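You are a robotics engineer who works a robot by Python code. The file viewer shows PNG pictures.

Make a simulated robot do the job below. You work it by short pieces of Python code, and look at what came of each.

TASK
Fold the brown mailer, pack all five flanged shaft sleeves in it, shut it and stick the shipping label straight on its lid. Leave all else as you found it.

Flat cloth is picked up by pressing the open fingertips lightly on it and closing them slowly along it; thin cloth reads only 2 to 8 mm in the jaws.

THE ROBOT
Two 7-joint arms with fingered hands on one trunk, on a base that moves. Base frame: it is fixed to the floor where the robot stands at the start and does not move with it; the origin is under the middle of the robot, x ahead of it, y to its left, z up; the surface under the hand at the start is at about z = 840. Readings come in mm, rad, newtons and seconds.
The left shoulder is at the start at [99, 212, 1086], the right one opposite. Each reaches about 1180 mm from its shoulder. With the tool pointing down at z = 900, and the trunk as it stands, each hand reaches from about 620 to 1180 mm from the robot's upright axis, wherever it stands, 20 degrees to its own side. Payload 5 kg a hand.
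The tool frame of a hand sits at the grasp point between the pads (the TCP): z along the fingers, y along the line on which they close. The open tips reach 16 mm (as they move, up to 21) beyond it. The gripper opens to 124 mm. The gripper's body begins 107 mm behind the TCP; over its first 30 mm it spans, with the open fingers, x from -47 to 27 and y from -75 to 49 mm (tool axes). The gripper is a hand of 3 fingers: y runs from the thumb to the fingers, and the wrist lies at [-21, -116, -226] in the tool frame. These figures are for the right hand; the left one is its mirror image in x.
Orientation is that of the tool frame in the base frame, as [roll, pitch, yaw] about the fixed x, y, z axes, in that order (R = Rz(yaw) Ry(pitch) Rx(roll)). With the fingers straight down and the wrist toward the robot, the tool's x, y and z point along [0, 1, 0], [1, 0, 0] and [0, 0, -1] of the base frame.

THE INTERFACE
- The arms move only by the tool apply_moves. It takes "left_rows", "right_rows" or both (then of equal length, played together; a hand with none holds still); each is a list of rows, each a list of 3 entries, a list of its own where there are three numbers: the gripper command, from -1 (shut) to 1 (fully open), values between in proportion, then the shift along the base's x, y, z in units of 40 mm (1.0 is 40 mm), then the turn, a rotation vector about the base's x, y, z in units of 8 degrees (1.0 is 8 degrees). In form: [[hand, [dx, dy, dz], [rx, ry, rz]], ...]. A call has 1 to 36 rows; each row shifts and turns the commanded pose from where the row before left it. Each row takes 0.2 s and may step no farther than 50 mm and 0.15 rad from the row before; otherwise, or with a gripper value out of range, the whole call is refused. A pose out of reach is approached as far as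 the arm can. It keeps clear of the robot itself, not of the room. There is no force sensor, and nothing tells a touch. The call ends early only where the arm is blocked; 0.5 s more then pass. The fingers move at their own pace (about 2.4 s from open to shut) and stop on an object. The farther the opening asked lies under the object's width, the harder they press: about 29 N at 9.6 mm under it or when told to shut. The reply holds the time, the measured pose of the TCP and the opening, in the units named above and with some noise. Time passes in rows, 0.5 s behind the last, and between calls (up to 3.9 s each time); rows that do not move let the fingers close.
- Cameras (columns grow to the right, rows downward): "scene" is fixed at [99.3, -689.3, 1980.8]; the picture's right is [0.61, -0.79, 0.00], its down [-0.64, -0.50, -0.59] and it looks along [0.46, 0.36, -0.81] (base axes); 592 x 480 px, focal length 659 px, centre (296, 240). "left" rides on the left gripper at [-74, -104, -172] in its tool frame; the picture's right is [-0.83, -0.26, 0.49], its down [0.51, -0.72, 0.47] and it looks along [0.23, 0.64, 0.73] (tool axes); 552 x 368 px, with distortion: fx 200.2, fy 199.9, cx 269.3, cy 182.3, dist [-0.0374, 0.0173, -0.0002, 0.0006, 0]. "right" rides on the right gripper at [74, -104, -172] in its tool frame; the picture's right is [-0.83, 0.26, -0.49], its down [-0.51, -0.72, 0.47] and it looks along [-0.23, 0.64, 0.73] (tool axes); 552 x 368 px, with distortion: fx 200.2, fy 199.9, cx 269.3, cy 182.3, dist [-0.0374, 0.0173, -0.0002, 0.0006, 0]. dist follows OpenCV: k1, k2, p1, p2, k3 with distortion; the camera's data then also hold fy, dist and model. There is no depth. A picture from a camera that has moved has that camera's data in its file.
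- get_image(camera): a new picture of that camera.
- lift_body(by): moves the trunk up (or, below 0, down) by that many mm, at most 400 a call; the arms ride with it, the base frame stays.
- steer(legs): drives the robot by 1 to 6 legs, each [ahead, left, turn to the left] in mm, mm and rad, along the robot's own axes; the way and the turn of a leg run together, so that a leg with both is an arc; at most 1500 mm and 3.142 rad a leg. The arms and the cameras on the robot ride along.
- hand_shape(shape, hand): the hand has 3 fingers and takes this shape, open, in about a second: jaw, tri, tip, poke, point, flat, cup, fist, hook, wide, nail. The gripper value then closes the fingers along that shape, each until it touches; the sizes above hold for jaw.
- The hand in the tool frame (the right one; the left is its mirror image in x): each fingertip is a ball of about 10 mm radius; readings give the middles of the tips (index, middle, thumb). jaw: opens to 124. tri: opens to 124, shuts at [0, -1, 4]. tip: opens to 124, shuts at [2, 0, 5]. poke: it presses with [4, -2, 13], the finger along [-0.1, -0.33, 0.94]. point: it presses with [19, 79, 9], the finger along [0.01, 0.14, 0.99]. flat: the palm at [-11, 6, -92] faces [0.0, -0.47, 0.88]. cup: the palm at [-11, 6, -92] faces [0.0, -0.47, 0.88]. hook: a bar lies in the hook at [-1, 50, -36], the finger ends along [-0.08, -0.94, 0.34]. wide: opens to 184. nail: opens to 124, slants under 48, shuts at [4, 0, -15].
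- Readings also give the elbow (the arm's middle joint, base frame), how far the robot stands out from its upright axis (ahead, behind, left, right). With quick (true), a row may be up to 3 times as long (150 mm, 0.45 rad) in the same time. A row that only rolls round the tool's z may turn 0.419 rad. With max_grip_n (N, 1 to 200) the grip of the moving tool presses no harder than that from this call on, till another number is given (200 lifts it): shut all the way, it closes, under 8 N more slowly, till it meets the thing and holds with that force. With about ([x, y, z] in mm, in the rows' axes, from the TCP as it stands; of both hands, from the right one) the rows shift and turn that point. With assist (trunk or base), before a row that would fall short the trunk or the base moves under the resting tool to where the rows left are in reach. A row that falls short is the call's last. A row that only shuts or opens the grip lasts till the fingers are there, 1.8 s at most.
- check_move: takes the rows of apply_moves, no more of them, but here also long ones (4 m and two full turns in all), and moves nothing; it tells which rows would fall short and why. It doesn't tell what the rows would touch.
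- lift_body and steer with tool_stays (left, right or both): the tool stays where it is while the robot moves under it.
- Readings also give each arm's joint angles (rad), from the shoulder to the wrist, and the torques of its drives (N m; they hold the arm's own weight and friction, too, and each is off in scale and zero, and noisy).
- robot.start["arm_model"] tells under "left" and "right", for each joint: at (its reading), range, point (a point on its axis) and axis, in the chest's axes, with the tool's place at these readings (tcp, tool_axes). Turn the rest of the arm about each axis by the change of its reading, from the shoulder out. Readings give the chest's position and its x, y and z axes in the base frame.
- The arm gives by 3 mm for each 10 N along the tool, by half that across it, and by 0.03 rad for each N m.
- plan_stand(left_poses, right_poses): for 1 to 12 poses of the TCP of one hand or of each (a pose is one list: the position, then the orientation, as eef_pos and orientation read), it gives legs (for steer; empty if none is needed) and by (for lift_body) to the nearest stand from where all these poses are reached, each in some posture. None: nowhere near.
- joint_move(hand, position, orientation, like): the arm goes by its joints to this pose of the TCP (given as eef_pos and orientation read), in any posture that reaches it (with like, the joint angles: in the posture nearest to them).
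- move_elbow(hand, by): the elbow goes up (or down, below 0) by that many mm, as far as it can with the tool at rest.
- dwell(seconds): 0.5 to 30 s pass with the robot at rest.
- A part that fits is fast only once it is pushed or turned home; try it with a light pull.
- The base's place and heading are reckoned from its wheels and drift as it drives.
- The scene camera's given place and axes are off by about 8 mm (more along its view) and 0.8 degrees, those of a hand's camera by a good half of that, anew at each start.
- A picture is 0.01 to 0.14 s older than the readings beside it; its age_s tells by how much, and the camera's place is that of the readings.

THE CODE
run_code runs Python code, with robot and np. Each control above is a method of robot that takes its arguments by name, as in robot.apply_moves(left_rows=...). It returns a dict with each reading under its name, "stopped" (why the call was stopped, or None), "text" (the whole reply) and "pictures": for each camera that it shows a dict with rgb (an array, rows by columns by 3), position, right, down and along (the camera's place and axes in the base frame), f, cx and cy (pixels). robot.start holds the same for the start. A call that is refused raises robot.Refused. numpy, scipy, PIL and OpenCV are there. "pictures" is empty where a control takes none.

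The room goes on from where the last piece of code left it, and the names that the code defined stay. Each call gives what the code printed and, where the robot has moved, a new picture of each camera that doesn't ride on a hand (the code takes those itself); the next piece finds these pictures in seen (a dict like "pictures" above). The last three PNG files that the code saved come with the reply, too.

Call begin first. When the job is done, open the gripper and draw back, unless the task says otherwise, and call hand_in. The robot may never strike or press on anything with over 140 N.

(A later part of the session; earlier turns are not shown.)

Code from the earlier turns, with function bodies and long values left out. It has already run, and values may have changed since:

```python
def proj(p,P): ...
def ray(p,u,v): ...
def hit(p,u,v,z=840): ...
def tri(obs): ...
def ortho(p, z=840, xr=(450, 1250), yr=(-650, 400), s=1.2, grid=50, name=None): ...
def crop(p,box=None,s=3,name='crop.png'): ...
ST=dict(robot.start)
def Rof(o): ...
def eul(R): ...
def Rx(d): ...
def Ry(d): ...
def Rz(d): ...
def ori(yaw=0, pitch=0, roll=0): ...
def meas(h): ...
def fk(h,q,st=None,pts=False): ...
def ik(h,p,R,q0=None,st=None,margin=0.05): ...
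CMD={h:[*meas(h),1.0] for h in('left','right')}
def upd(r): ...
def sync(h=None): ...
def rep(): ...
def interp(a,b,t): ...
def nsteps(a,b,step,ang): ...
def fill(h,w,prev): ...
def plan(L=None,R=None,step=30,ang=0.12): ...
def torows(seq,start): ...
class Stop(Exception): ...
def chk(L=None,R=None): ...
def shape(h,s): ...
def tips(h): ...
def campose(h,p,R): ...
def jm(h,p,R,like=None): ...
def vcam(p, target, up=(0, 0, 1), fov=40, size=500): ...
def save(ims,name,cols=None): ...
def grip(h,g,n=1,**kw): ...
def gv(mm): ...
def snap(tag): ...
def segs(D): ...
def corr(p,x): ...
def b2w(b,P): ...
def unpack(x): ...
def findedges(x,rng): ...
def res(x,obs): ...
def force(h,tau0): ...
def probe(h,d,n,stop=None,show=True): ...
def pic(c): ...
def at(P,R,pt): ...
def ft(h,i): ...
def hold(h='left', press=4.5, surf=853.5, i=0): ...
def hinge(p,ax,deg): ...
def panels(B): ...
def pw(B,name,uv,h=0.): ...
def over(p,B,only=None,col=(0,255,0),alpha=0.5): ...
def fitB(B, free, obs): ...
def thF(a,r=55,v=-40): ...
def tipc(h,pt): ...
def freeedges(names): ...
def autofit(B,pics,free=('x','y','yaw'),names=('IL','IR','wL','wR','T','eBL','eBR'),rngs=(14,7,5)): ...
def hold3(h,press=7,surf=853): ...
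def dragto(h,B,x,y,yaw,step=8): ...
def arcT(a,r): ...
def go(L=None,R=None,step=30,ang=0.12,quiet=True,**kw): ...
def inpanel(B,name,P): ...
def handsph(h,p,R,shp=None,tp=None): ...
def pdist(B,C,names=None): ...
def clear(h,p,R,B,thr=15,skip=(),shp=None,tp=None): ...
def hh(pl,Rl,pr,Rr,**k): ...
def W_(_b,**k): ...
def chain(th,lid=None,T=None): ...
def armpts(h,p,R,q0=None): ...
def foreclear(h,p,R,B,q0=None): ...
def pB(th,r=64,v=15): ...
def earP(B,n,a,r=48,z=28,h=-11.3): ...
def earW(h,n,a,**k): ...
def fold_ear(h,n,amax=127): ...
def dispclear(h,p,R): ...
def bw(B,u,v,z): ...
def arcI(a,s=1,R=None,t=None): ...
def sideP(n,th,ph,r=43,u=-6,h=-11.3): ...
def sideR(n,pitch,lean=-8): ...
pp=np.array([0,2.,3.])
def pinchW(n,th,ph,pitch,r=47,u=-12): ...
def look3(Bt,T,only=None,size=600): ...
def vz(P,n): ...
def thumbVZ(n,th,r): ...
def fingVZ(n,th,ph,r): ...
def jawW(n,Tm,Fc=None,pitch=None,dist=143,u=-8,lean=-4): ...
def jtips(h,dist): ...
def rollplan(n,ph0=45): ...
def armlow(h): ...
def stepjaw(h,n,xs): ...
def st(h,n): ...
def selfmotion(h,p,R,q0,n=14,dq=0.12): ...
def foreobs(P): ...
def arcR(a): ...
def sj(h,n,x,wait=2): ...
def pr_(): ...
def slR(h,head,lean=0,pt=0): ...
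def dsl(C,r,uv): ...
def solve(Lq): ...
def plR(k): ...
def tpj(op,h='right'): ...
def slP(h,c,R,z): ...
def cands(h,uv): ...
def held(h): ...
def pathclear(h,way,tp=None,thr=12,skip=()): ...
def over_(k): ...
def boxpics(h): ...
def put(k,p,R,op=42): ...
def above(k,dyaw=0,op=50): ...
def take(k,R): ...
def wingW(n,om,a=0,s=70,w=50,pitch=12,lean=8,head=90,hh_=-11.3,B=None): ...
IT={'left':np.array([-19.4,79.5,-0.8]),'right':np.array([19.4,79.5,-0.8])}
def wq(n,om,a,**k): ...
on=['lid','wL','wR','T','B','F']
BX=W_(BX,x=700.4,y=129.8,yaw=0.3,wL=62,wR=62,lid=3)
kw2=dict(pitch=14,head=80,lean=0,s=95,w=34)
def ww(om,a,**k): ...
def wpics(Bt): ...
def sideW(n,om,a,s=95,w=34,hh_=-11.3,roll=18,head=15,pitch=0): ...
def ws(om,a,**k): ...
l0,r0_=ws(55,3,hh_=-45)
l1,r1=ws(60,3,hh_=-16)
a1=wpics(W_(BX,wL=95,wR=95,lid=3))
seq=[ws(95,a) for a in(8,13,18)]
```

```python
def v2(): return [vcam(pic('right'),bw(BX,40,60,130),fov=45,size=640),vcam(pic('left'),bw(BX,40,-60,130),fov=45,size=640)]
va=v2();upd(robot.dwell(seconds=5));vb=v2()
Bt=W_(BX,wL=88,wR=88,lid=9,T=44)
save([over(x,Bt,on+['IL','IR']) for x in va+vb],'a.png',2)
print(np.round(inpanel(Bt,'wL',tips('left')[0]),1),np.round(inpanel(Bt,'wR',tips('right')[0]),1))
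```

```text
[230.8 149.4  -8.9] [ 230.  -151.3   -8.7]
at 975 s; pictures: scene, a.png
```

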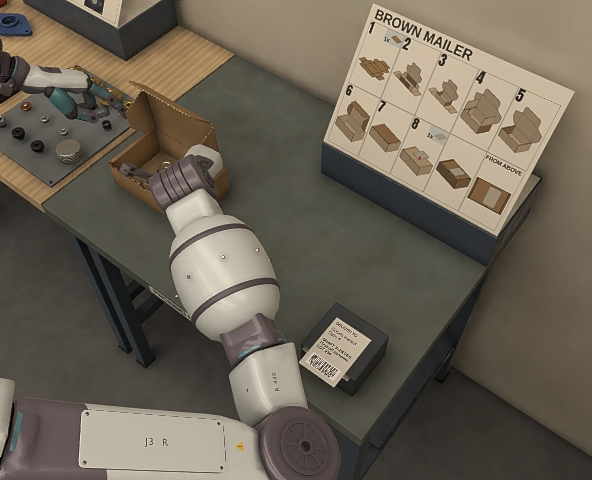

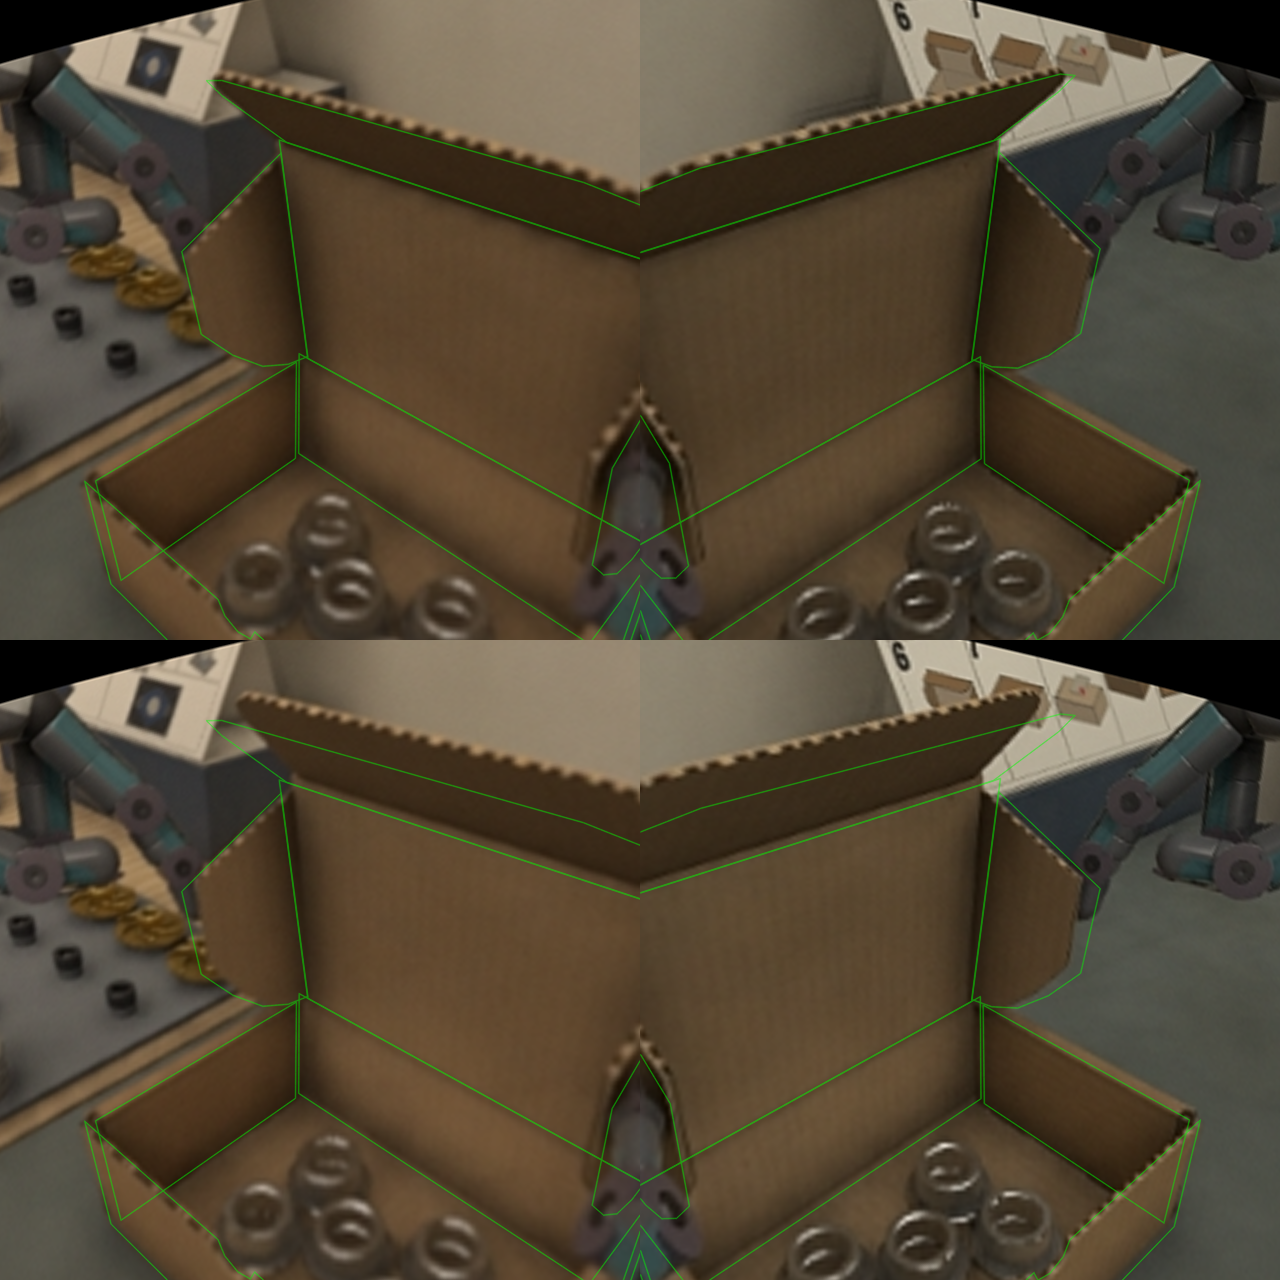

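```python
l0,r0_=ws(95,12,hh_=-55)
go(L=[l0],R=[r0_],step=14)
BX=W_(BX,lid=4.5,T=44,wL=66,wR=66)
go(L=[(np.array([610,380,1030.]),ori(-45,10))],R=[(np.array([560,-30,1040.]),ori(5,25))],step=28,ang=0.14)
shape('right','jaw');grip('right',gv(40),1);shape('left','jaw');grip('left',gv(70),1)
def tuckW(a,T_,pitch,r=46,v=-15):
    R=Rz(BX['yaw'])@ori(0,pitch);return (at(pw(W_(BX,lid=a,T=T_),'T',(275.6+r,v),0),R,pp),R)
TP=[(4.5,44,42),(-2,58,48),(-7,72,53),(-10,86,58),(-11,98,61),(-11,105,62)]
for x in TP[::2]+TP[-1:]:
    p,R=tuckW(*x);print(x,p.round(0),clear('right',p,R,W_(BX,lid=x[0],T=x[1]),thr=14,tp=tpj(2),skip=('t0','t1','t2')),dispclear('right',p,R),foreclear('right',p,R,BX))
way=[(np.array([600,90,1130.]),tuckW(4.5,44,42)[1]),tuckW(4.5,44,42,r=110)]
print(pathclear('right',way+[tuckW(4.5,44,42)],thr=20));chk(R=way+[tuckW(*x) for x in TP])
```

```text
right jaw 116.4 [[9.1, 70.9, 3.8], [-16.5, 67.1, 4.7], [1.7, -65.8, 4.9]]
left jaw 115.1 [[-8.9, 69.5, 4.2], [14.9, 67.8, 4.7], [-2.4, -66.7, 3.6]]
(4.5, 44, 42) [ 727.  115. 1082.] ['f0-T:5', 'f1-T:5', 'th-T:12'] (127, array([ 392., -328., 1072.])) e0.000 fore-T:178 low 1007
(-7, 72, 53) [ 746.  115. 1070.] ['f0-T:6', 'f1-T:6', 'th-T:10'] (123, array([ 376., -330., 1054.])) e0.000 fore-T:160 low 989
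(-11, 98, 61) [ 750.  115. 1050.] ['f0-T:8', 'f1-T:8', 'th-T:5'] (122, array([ 362., -329., 1038.])) e0.000 fore-F:136 low 970
(-11, 105, 62) [ 750.  115. 1045.] ['f0-T:8', 'f1-T:8', 'th-T:3'] (123, array([ 359., -328., 1034.])) e0.001 fore-F:129 low 963
{'t0-T': 16.0, 't1-T': 16.0}
every row is in reach
right fingertips at the last pose, as now bent (base frame): [[768.0, 125.0, 1069.0], [769.0, 101.0, 1070.0], [738.0, 116.0, 1017.0]]
at 984 s; pictures: scene
```

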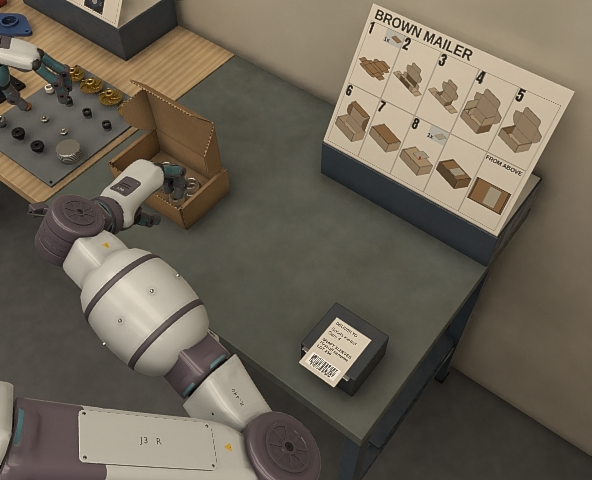

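```python
go(R=way,step=28,ang=0.14);go(R=[tuckW(4.5,44,42)],step=18);print(armlow('right'))
pl=pic('left');ps=pic('scene');pr=pic('right');T=bw(BX,30,0,200)
save([over(vcam(pl,T,fov=55,size=640),BX,on),over(vcam(ps,T,fov=17,size=640),BX,on),over(vcam(pr,T,fov=70,size=640),BX,on)],'a.png',3)
print([np.round(inpanel(BX,'T',t),1) for t in tips('right')])
```

```text
low 1023 at [ 405. -294.] elbow [ 397. -329. 1078.] disp 128
[array([318. ,  -4.8, -28.9]), array([318.3, -28.3, -29.9]), array([324.4, -13.9,  30.9])]
at 988 s; pictures: scene, a.png
```

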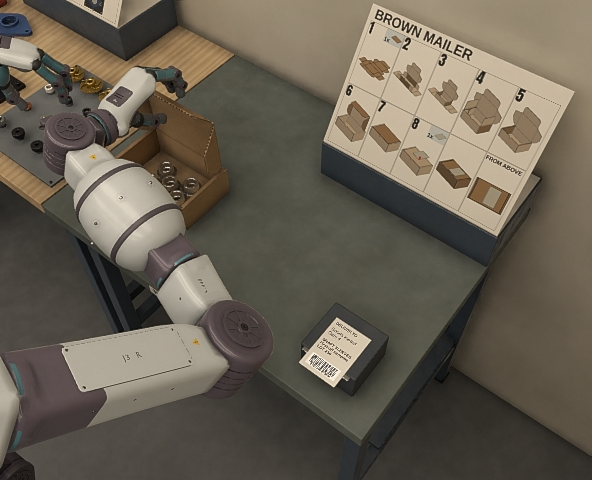

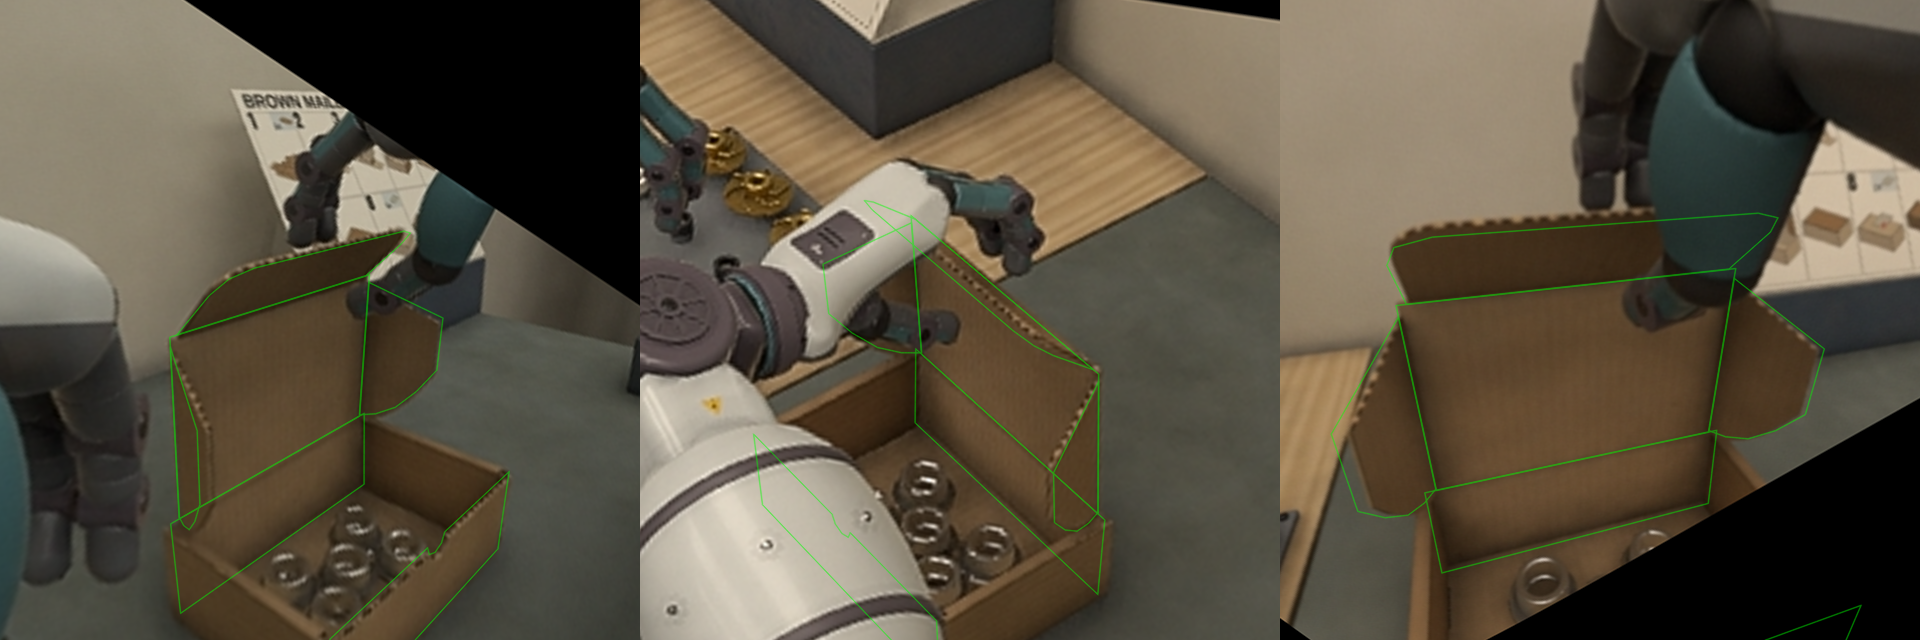

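```python
grip('right',-1,1,max_grip_n=12);print(ST['right_opening'])
go(R=[tuckW(*x) for x in TP[1:]],step=30,ang=0.14)
pl=pic('left');ps=pic('scene');pr=pic('right');Bt=W_(BX,lid=-8,T=104,wL=71,wR=71)
save([over(vcam(pl,T,fov=55,size=640),Bt,on),over(vcam(ps,T,fov=17,size=640),Bt,on),over(vcam(pr,T,fov=70,size=640),Bt,on)],'a.png',3);print(armlow('right'))
```

```text
2.1
low 980 at [454. -48.] elbow [ 374. -332. 1055.] disp 124
at 992 s; pictures: scene, a.png
```

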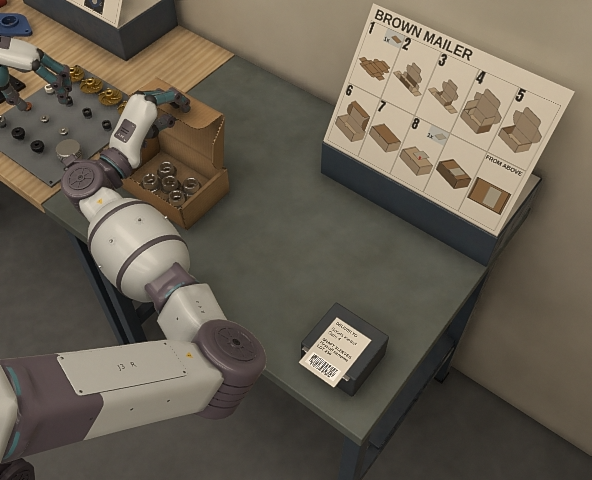

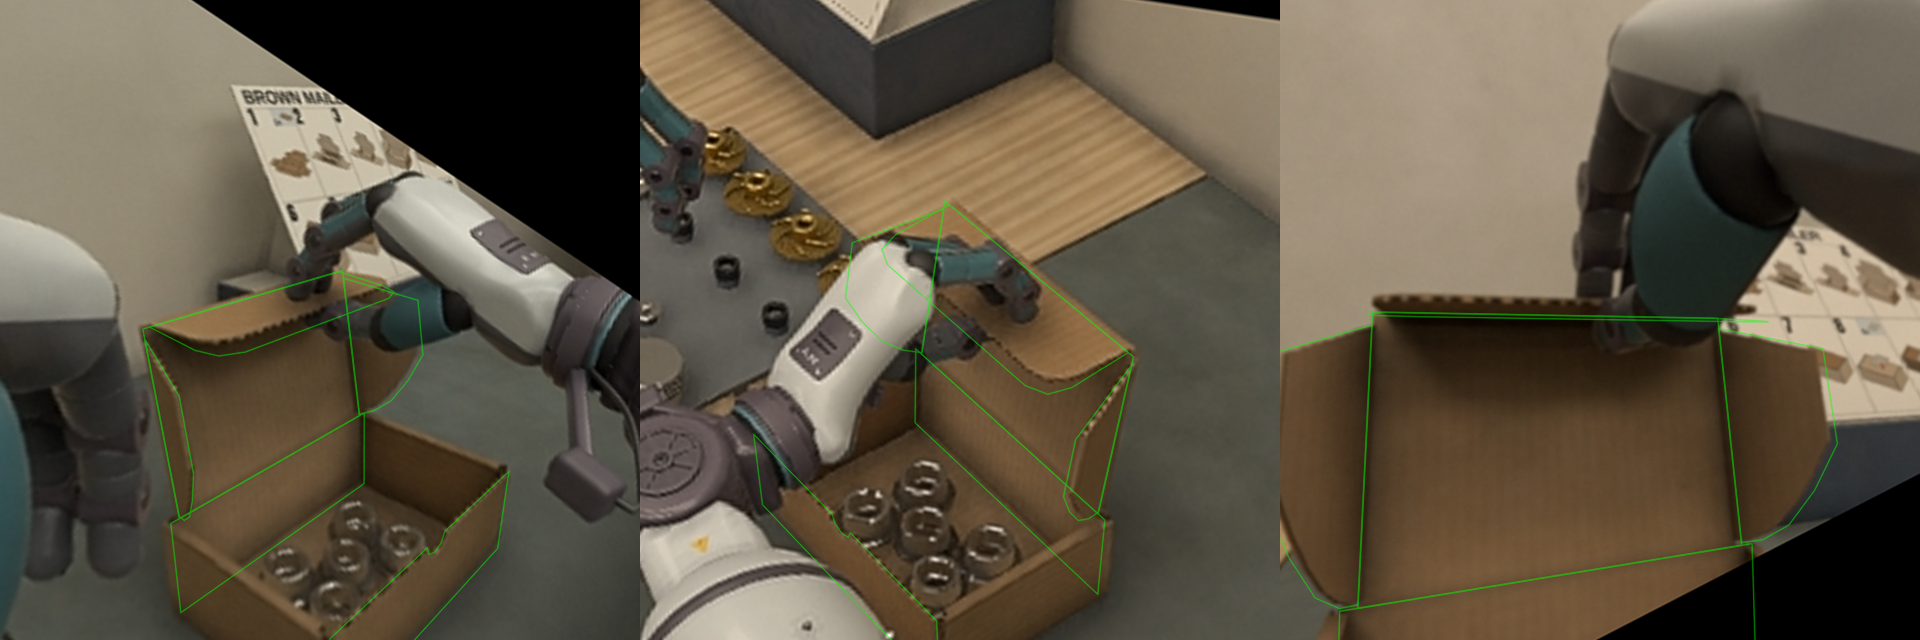

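```python
go(R=[tuckW(-11,111,64)]+[tuckW(*x) for x in[(-7,92,60),(-1,76,58),(3,66,56)]],step=30,ang=0.14)
grip('right',gv(44),1,max_grip_n=200)
go(R=[tuckW(3,66,56,r=115)],step=25)
pl=pic('left');ps=pic('scene');pr=pic('right');Bt=W_(BX,lid=3,T=66,wL=71,wR=71)
save([over(vcam(pl,T,fov=55,size=640),Bt,on),over(vcam(ps,T,fov=17,size=640),Bt,on),over(vcam(pr,T,fov=70,size=640),Bt,on)],'a.png',3)
```

```text
at 996 s; pictures: scene, a.png
```

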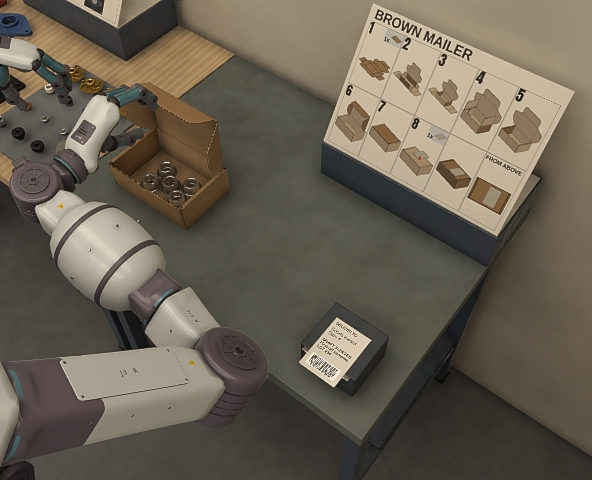

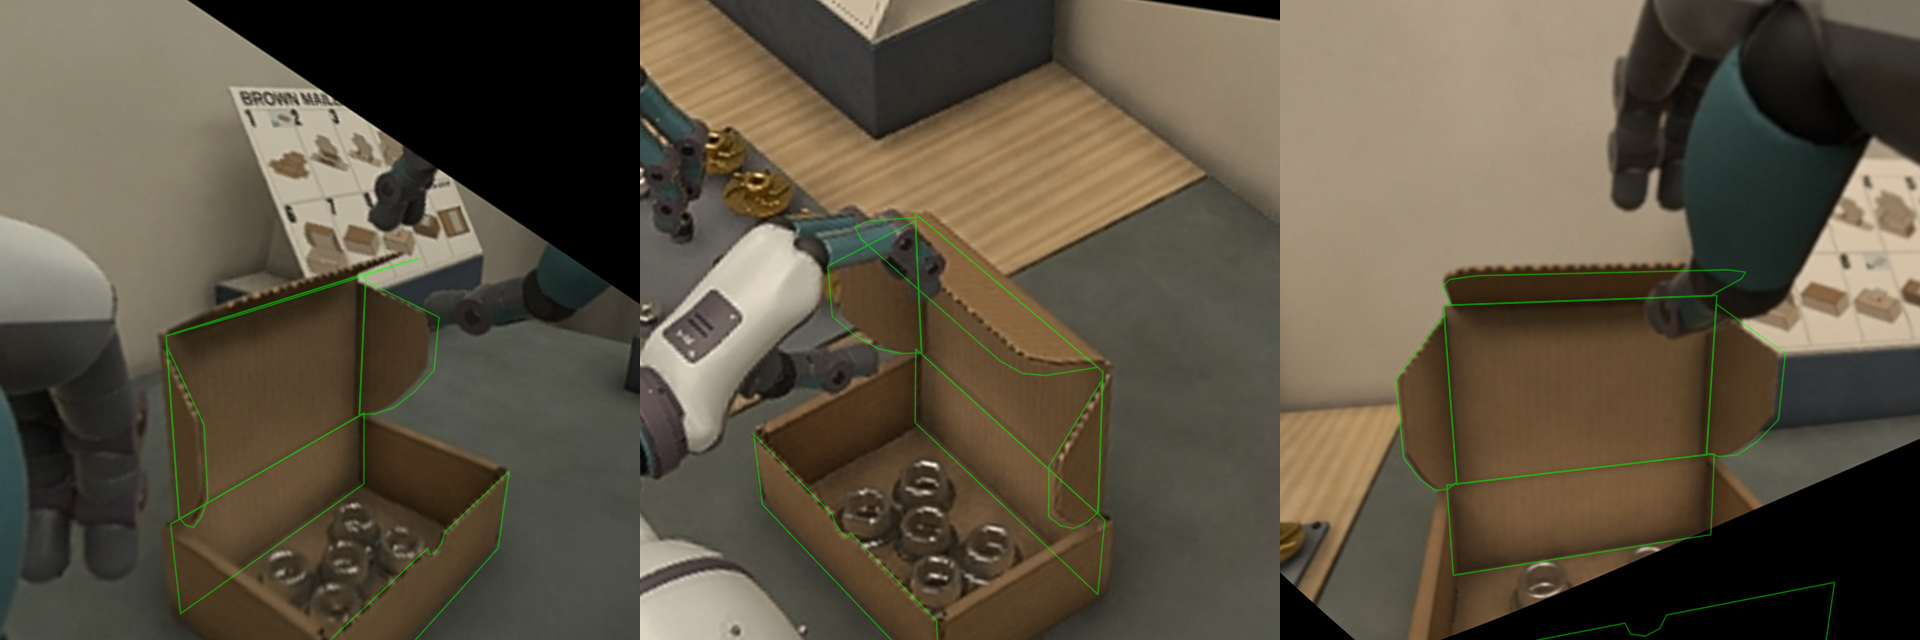

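```python
BX=W_(BX,lid=1.5,T=64,wL=70,wR=70)
go(R=[(np.array([570,-30,1080.]),ori(10,25))],step=30,ang=0.14);shape('right','point')
OPS=42
grip('left',gv(OPS),1);print(ST['left_fingertips'])
TLp=np.array(ST['left_fingertips'])
def strW(om,a,s=95,w=31,sf=84,hint=None,back=0):
    Bt=W_(BX,lid=a,wL=om);Tm=pw(Bt,'wL',(142.6+s,98.5+w),-10.5);d=TLp[0]-TLp[2];D=np.linalg.norm(d)
    q=inpanel(Bt,'lid',Tm);dn=q[2]+10.8;ds=142.6+sf-q[0];dv=np.sqrt(D*D-dn*dn-ds*ds)
    Fi=pw(Bt,'lid',(142.6+sf,q[1]-dv),-10.8)
    t=np.clip(a/60,0,1);hint=np.array(hint if hint is not None else (1-t)*np.array([.30,.55,.78])+t*np.array([0.05,.50,.86]))
    def fr(y,z): y=y/np.linalg.norm(y);z=z-(z@y)*y;z/=np.linalg.norm(z);return np.c_[np.cross(y,z),y,z]
    R=fr(Fi-Tm,-Rz(BX['yaw'])@hint)@fr(d,np.array([0,0,1.])).T
    return (at(Tm,R,TLp[2])+back*(Rz(BX['yaw'])@[1,0,0]),R)
for om,a in((58,1.5),(96,1.5),(96,20),(96,40),(96,58)):
    p,R=strW(om,a);Bt=W_(BX,wL=max(om,70),wR=96,lid=a);print(om,a,p.round(0),'z',R[:,2].round(2),'y',R[:,1].round(2),[np.round(inpanel(Bt,'lid',p+R@t)).tolist() for t in TLp],clear('left',p,R,Bt,thr=14),foreclear('left',p,R,Bt))
```

```text
right point 0.0 [[19.4, 81.2, -1.2], [-12.6, -9.2, -67.3], [25.4, 49.4, -27.5]]
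[[-8.6, 29.6, 4.8], [15.4, 29.8, 5.3], [-0.5, -32.1, 3.2]]
58 1.5 [ 771.  230. 1007.] z [-0.57 -0.21 -0.79] y [ 0.6  -0.76 -0.23] [[227.0, 71.0, -11.0], [213.0, 86.0, -24.0], [238.0, 124.0, 21.0]] ['f0-lid:10', 't0-lid:-0', 't1-lid:13', 't2-wL:5'] e0.000 fore-T:163 low 1142
96 1.5 [ 764.  218. 1007.] z [-0.53 -0.36 -0.77] y [ 0.76 -0.61 -0.24] [[227.0, 62.0, -11.0], [212.0, 78.0, -20.0], [238.0, 106.0, 32.0]] ['f0-lid:11', 't0-lid:-0', 't1-lid:9', 'th-wL:11', 't2-wL:-1'] e0.000 fore-lid:156 low 1137
96 20 [ 736.  218. 1000.] z [-0.33 -0.44 -0.84] y [ 0.79 -0.61  0.  ] [[227.0, 62.0, -11.0], [210.0, 77.0, -18.0], [238.0, 106.0, 32.0]] ['f0-lid:11', 't0-lid:-1', 't1-lid:7', 'th-wL:12', 't2-wL:-1'] e0.001 fore-lid:158 low 1118
96 40 [711. 218. 982.] z [-0.14 -0.51 -0.85] y [ 0.75 -0.62  0.25] [[227.0, 62.0, -11.0], [208.0, 76.0, -16.0], [238.0, 106.0, 32.0]] ['f0-lid:12', 't0-lid:-1', 't1-lid:5', 't2-wL:-1'] e0.000 fore-lid:162 low 1076
96 58 [694. 217. 960.] z [ 0.   -0.58 -0.81] y [ 0.64 -0.63  0.45] [[227.0, 62.0, -11.0], [206.0, 74.0, -13.0], [238.0, 106.0, 32.0]] ['f0-lid:13', 't0-lid:-0', 't1-lid:2', 't2-wL:-1'] e0.001 fore-lid:166 low 1025
at 1001 s; pictures: scene
```

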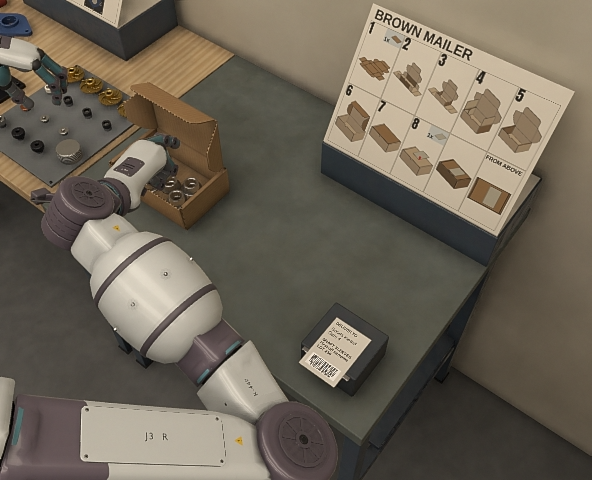

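```python
p1,R1=strW(58,1.5,back=6);pre=(p1-70*R1[:,2],R1)
wayL=[(np.array([700,370,1070.]),R1),pre,(p1,R1)]
wayR=[sideW('R',62,1.5,hh_=-50),sideW('R',64,1.5,hh_=-16)]
print(pathclear('left',wayL,thr=16),pathclear('right',wayR,thr=16));chk(L=wayL+[strW(96,1.5),strW(96,58)])
go(L=wayL[:2],R=wayR[:1],step=28,ang=0.14)
go(L=wayL[2:],R=wayR[1:],step=16)
print(armlow('left'))
a1=wpics(BX)
oms=(72,82,90,96)
go(L=[strW(om,2) for om in oms],R=[sideW('R',om+2,2,w=31,hh_=-10.5) for om in oms],step=8)
save(a1+wpics(W_(BX,wL=95,wR=95,lid=2)),'a.png',3)
```

```text
{'t0-lid': 6.0, 't2-wL': 7.0} {'f0-wR': 13.0, 't0-wR': 8.0}
every row is in reach
left fingertips at the last pose, as now bent (base frame): [[706.0, 192.0, 974.0], [725.0, 204.0, 965.0], [674.0, 236.0, 944.0]]
low 1144 at [849. 380.] elbow [ 421.  470. 1274.] disp 753
at 1008 s; pictures: scene, a.png
```

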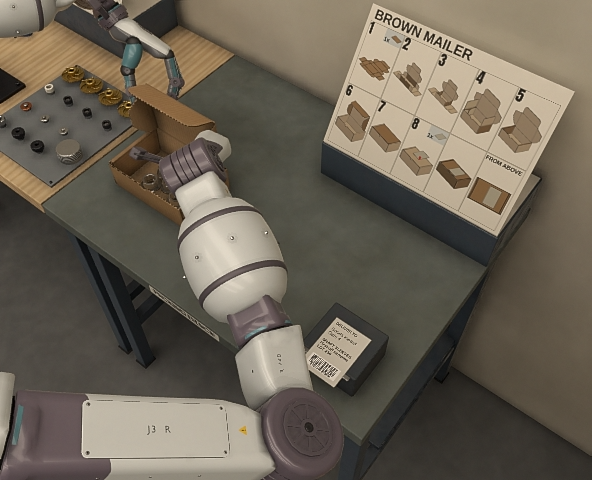

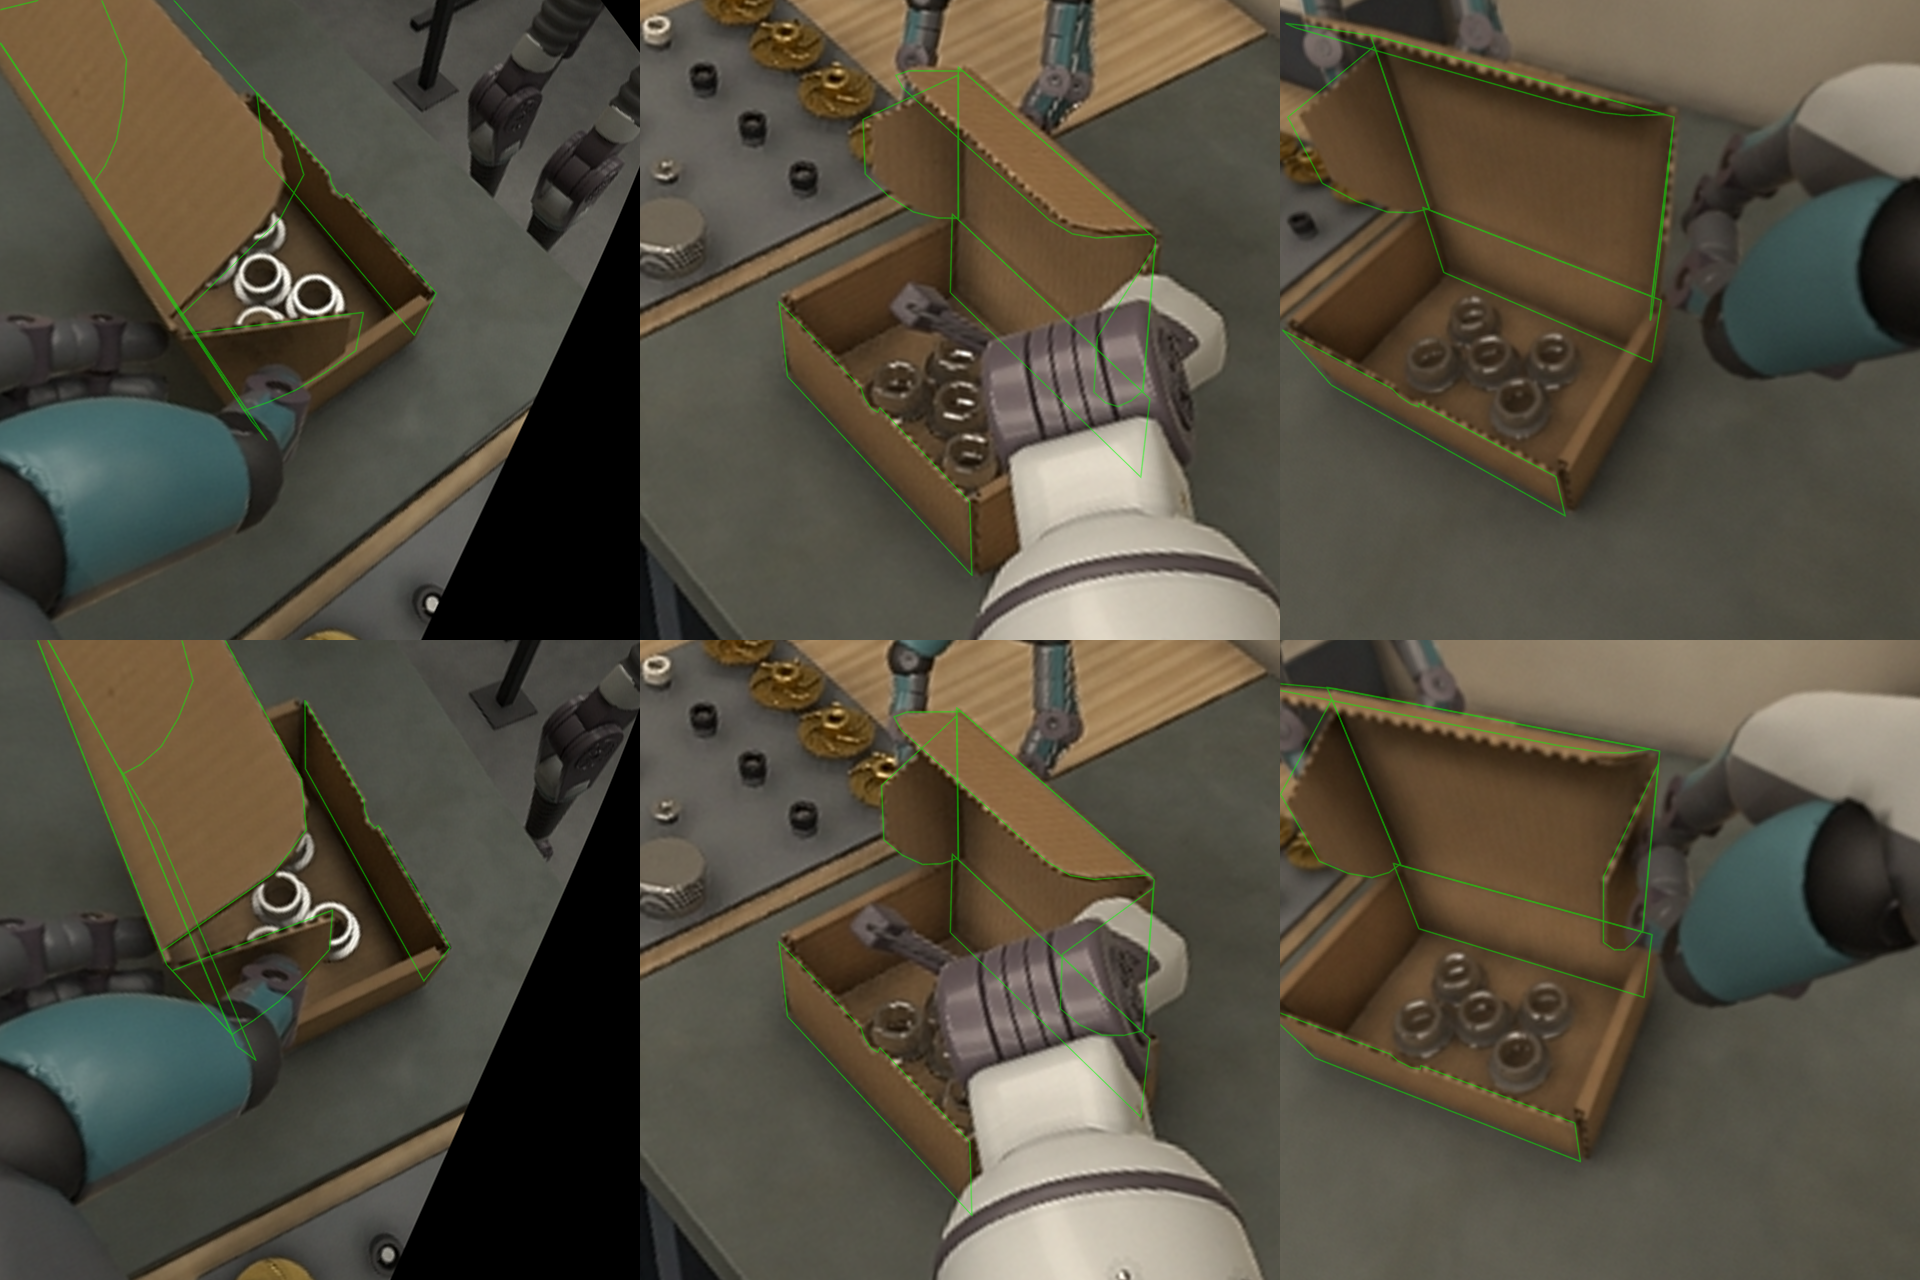

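```python
As=(8,14,20,26,32,38,43)
go(L=[strW(96,a) for a in As],R=[sideW('R',98,a,w=31,hh_=-10.5) for a in As],step=12,ang=0.14)
print((meas('left')[0]-CMD['left'][0]).round(1),(meas('right')[0]-CMD['right'][0]).round(1))
save(wpics(W_(BX,wL=95,wR=95,lid=43)),'a.png',3)
```

```text
[ 1.3 -0.   3.2] [1.1 1.7 1.2]
at 1010 s; pictures: scene, a.png
```

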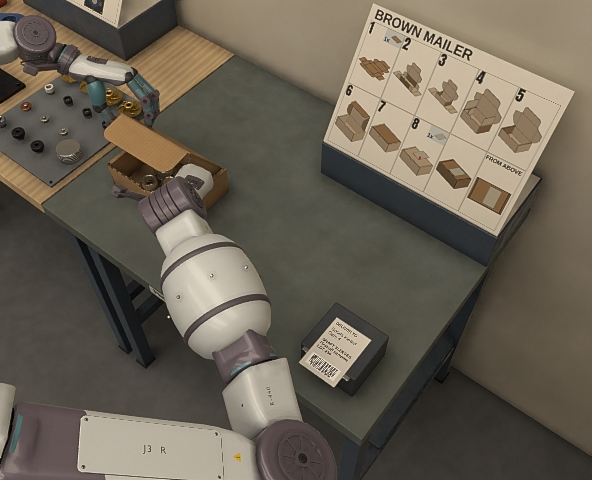

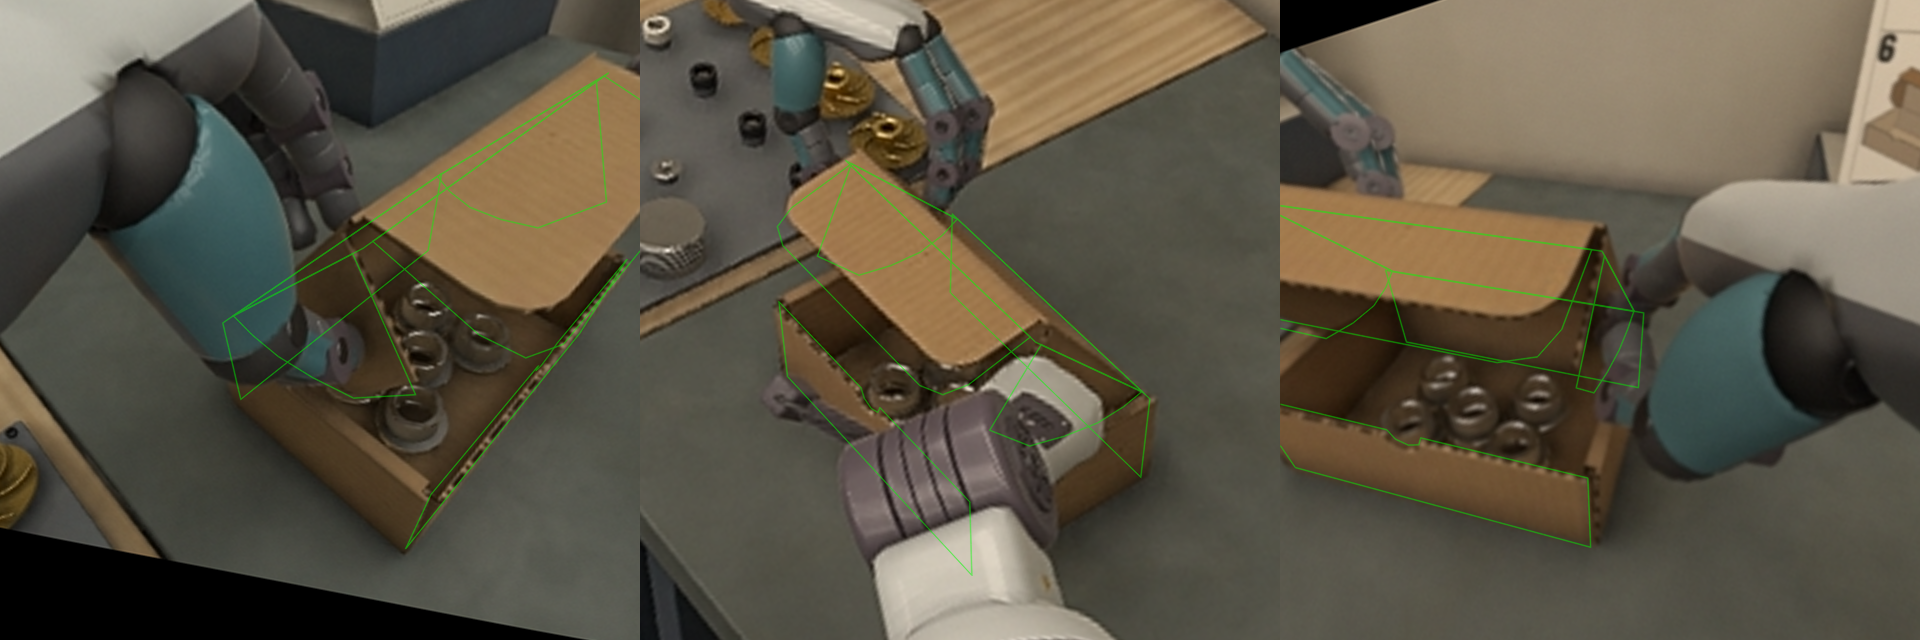

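```python
As=(48,53,58,62)
go(L=[strW(95,a) for a in As],R=[sideW('R',97,a,w=31,hh_=-10.5) for a in As],step=12,ang=0.14)
print((meas('left')[0]-CMD['left'][0]).round(1),(meas('right')[0]-CMD['right'][0]).round(1))
a1=wpics(W_(BX,wL=92,wR=92,lid=58))
pr_w=sideW('R',97,62,w=20,hh_=-40);go(R=[pr_w],step=12)
save(a1+wpics(W_(BX,wL=90,wR=88,lid=58)),'a.png',3)
```

```text
[ 1.  -0.4  1.8] [ 0.8 -0.6  2.3]
at 1013 s; pictures: scene, a.png
```

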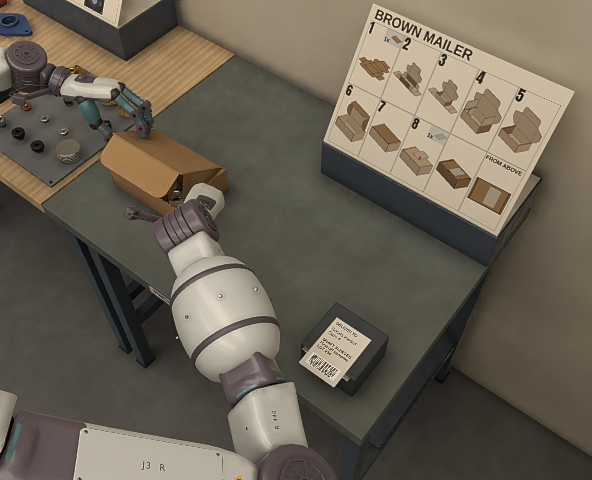

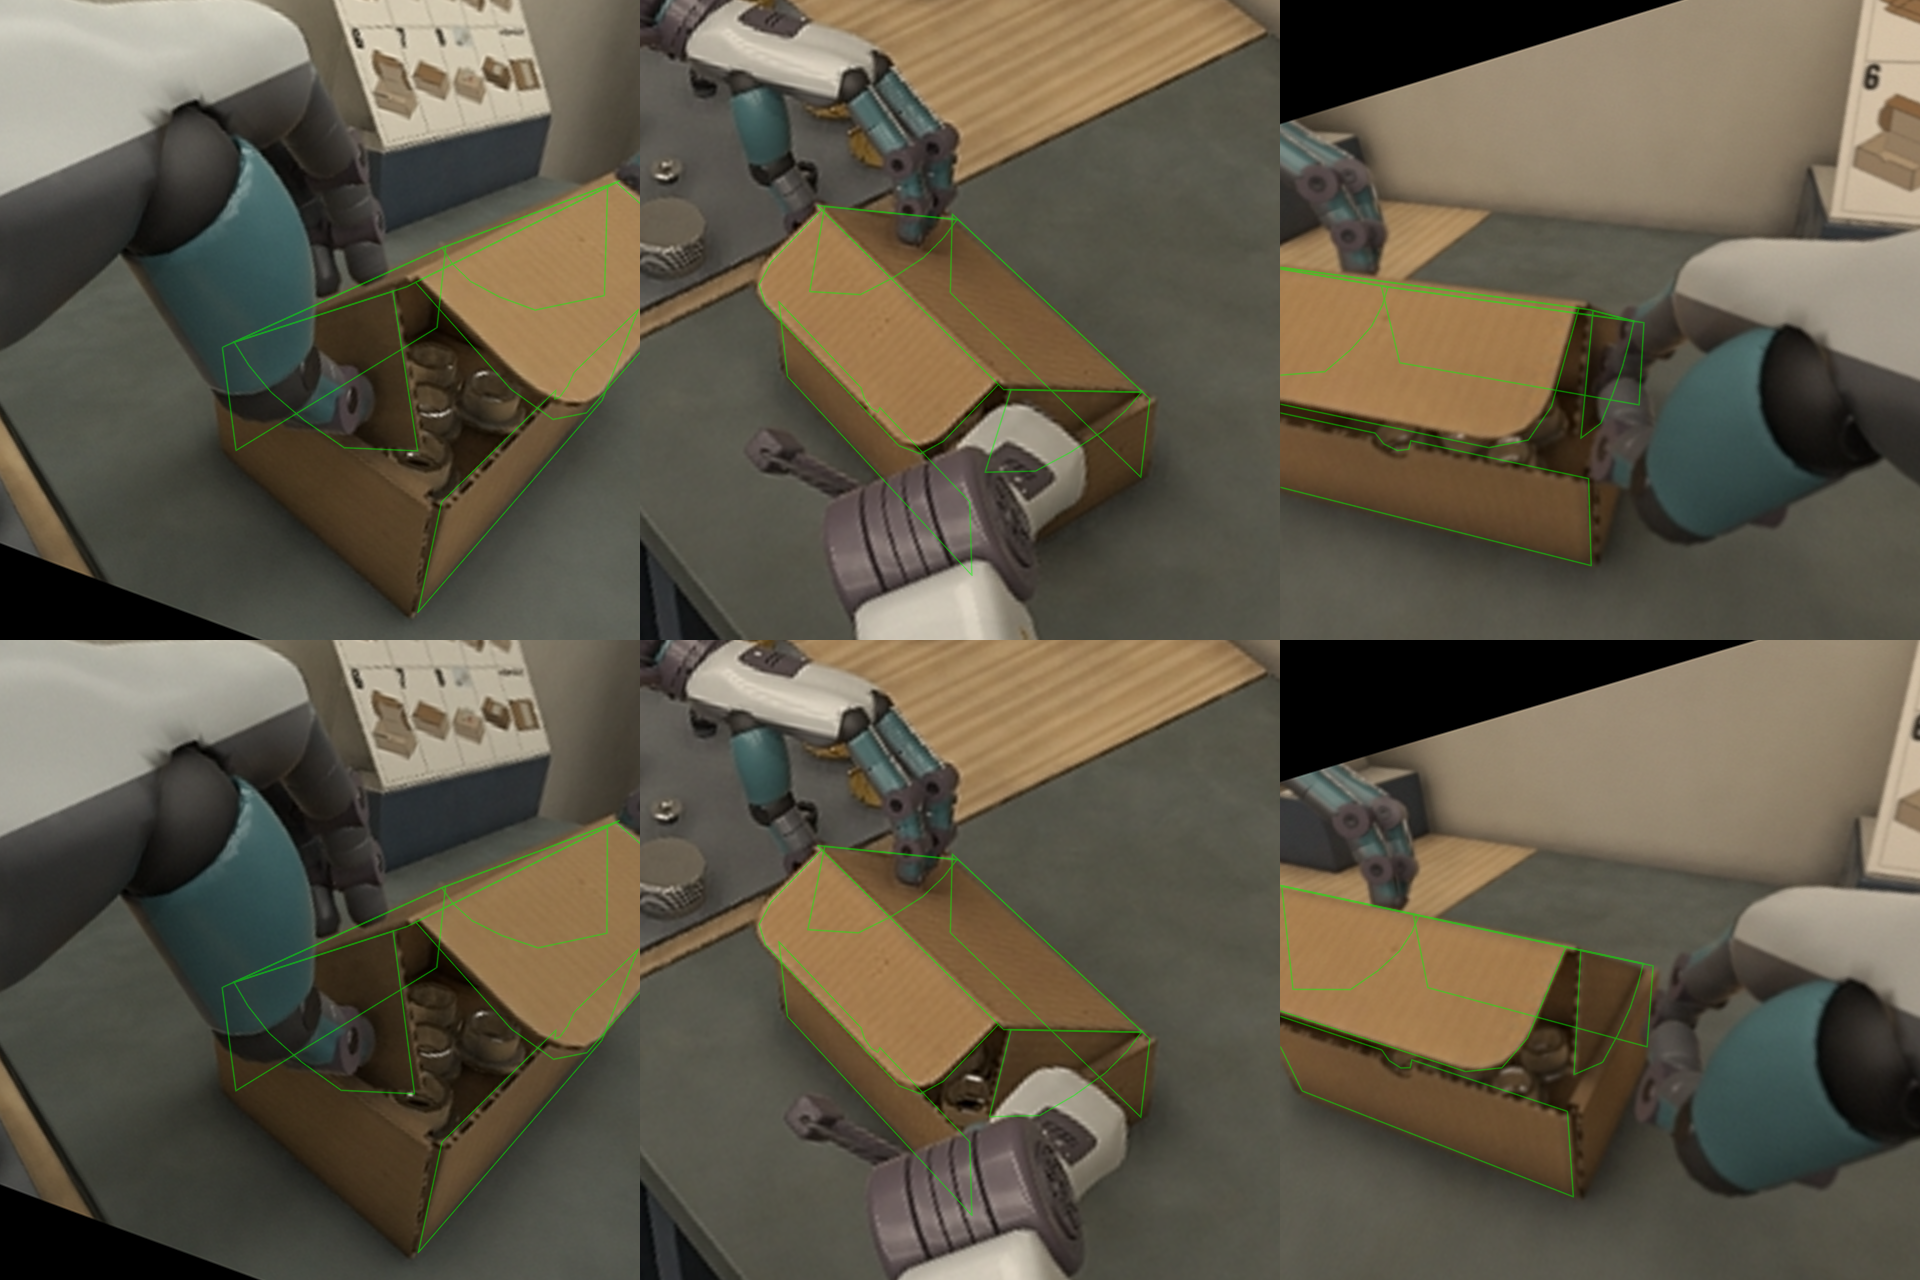

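```python
Rt_=Rz(BX['yaw'])@Rx(8)@ori(15,4)
def tkW(T_,a,r=50,v=-22,hh_=-10.5): return (at(pw(W_(BX,lid=a,T=T_),'T',(275.6+r,v),hh_),Rt_,IT['right']),Rt_)
BX=W_(BX,lid=58,wL=90,wR=88,T=64)
cur=CMD['right'][0]
wayR=[(cur+[-25,-8,45],None),tkW(60,58,r=52,v=-70,hh_=-38),tkW(62,58,r=52,hh_=-22)]
print(pathclear('right',wayR,thr=16),hh(CMD['left'][0],CMD['left'][1],*tkW(106,58)))
go(R=wayR,step=30,ang=0.14)
go(R=[tkW(64,58,52),tkW(75,58,52),tkW(86,58,51),tkW(97,58,49),tkW(106,58,47)],step=14)
save(wpics(W_(BX,T=105)),'a.png',3);print(np.round(inpanel(W_(BX,T=105),'T',tips('right')[0]),1),armlow('right'))
```

```text
{'t0-T': 13.0} t0/t0:92
[321.5 -25.1 -14.4] low 1042 at [ 398. -194.] elbow [ 334. -440. 1068.] disp 161
at 1016 s; pictures: scene, a.png
```

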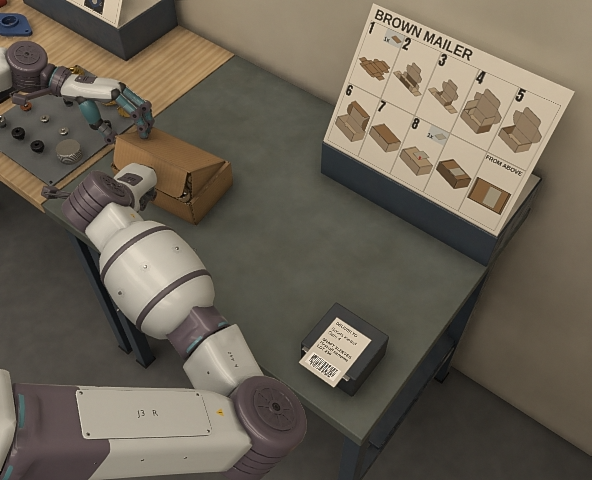

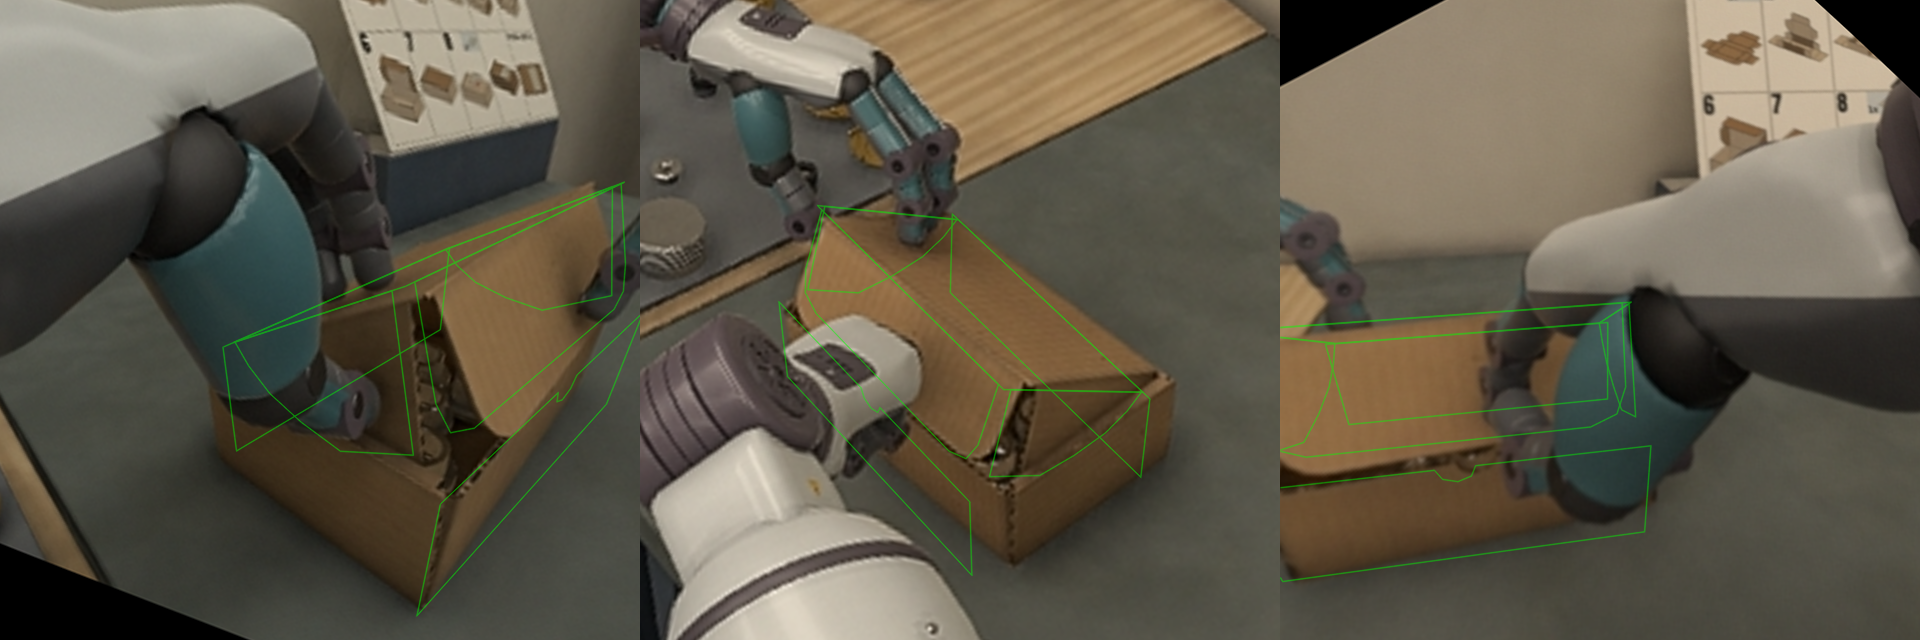

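```python
pl=pic('left');ps=pic('scene');pr=pic('right')
V=[vcam(pl,bw(BX,-40,40,80),fov=55,size=900),vcam(ps,bw(BX,0,-30,80),fov=14,size=900),vcam(pr,bw(BX,-60,20,80),fov=60,size=900)]
save([V[0]['rgb'],V[1]['rgb']],'a.png',2);save([V[2]['rgb']],'b.png',1)
```

```text
at 1016 s; pictures: a.png, b.png
```

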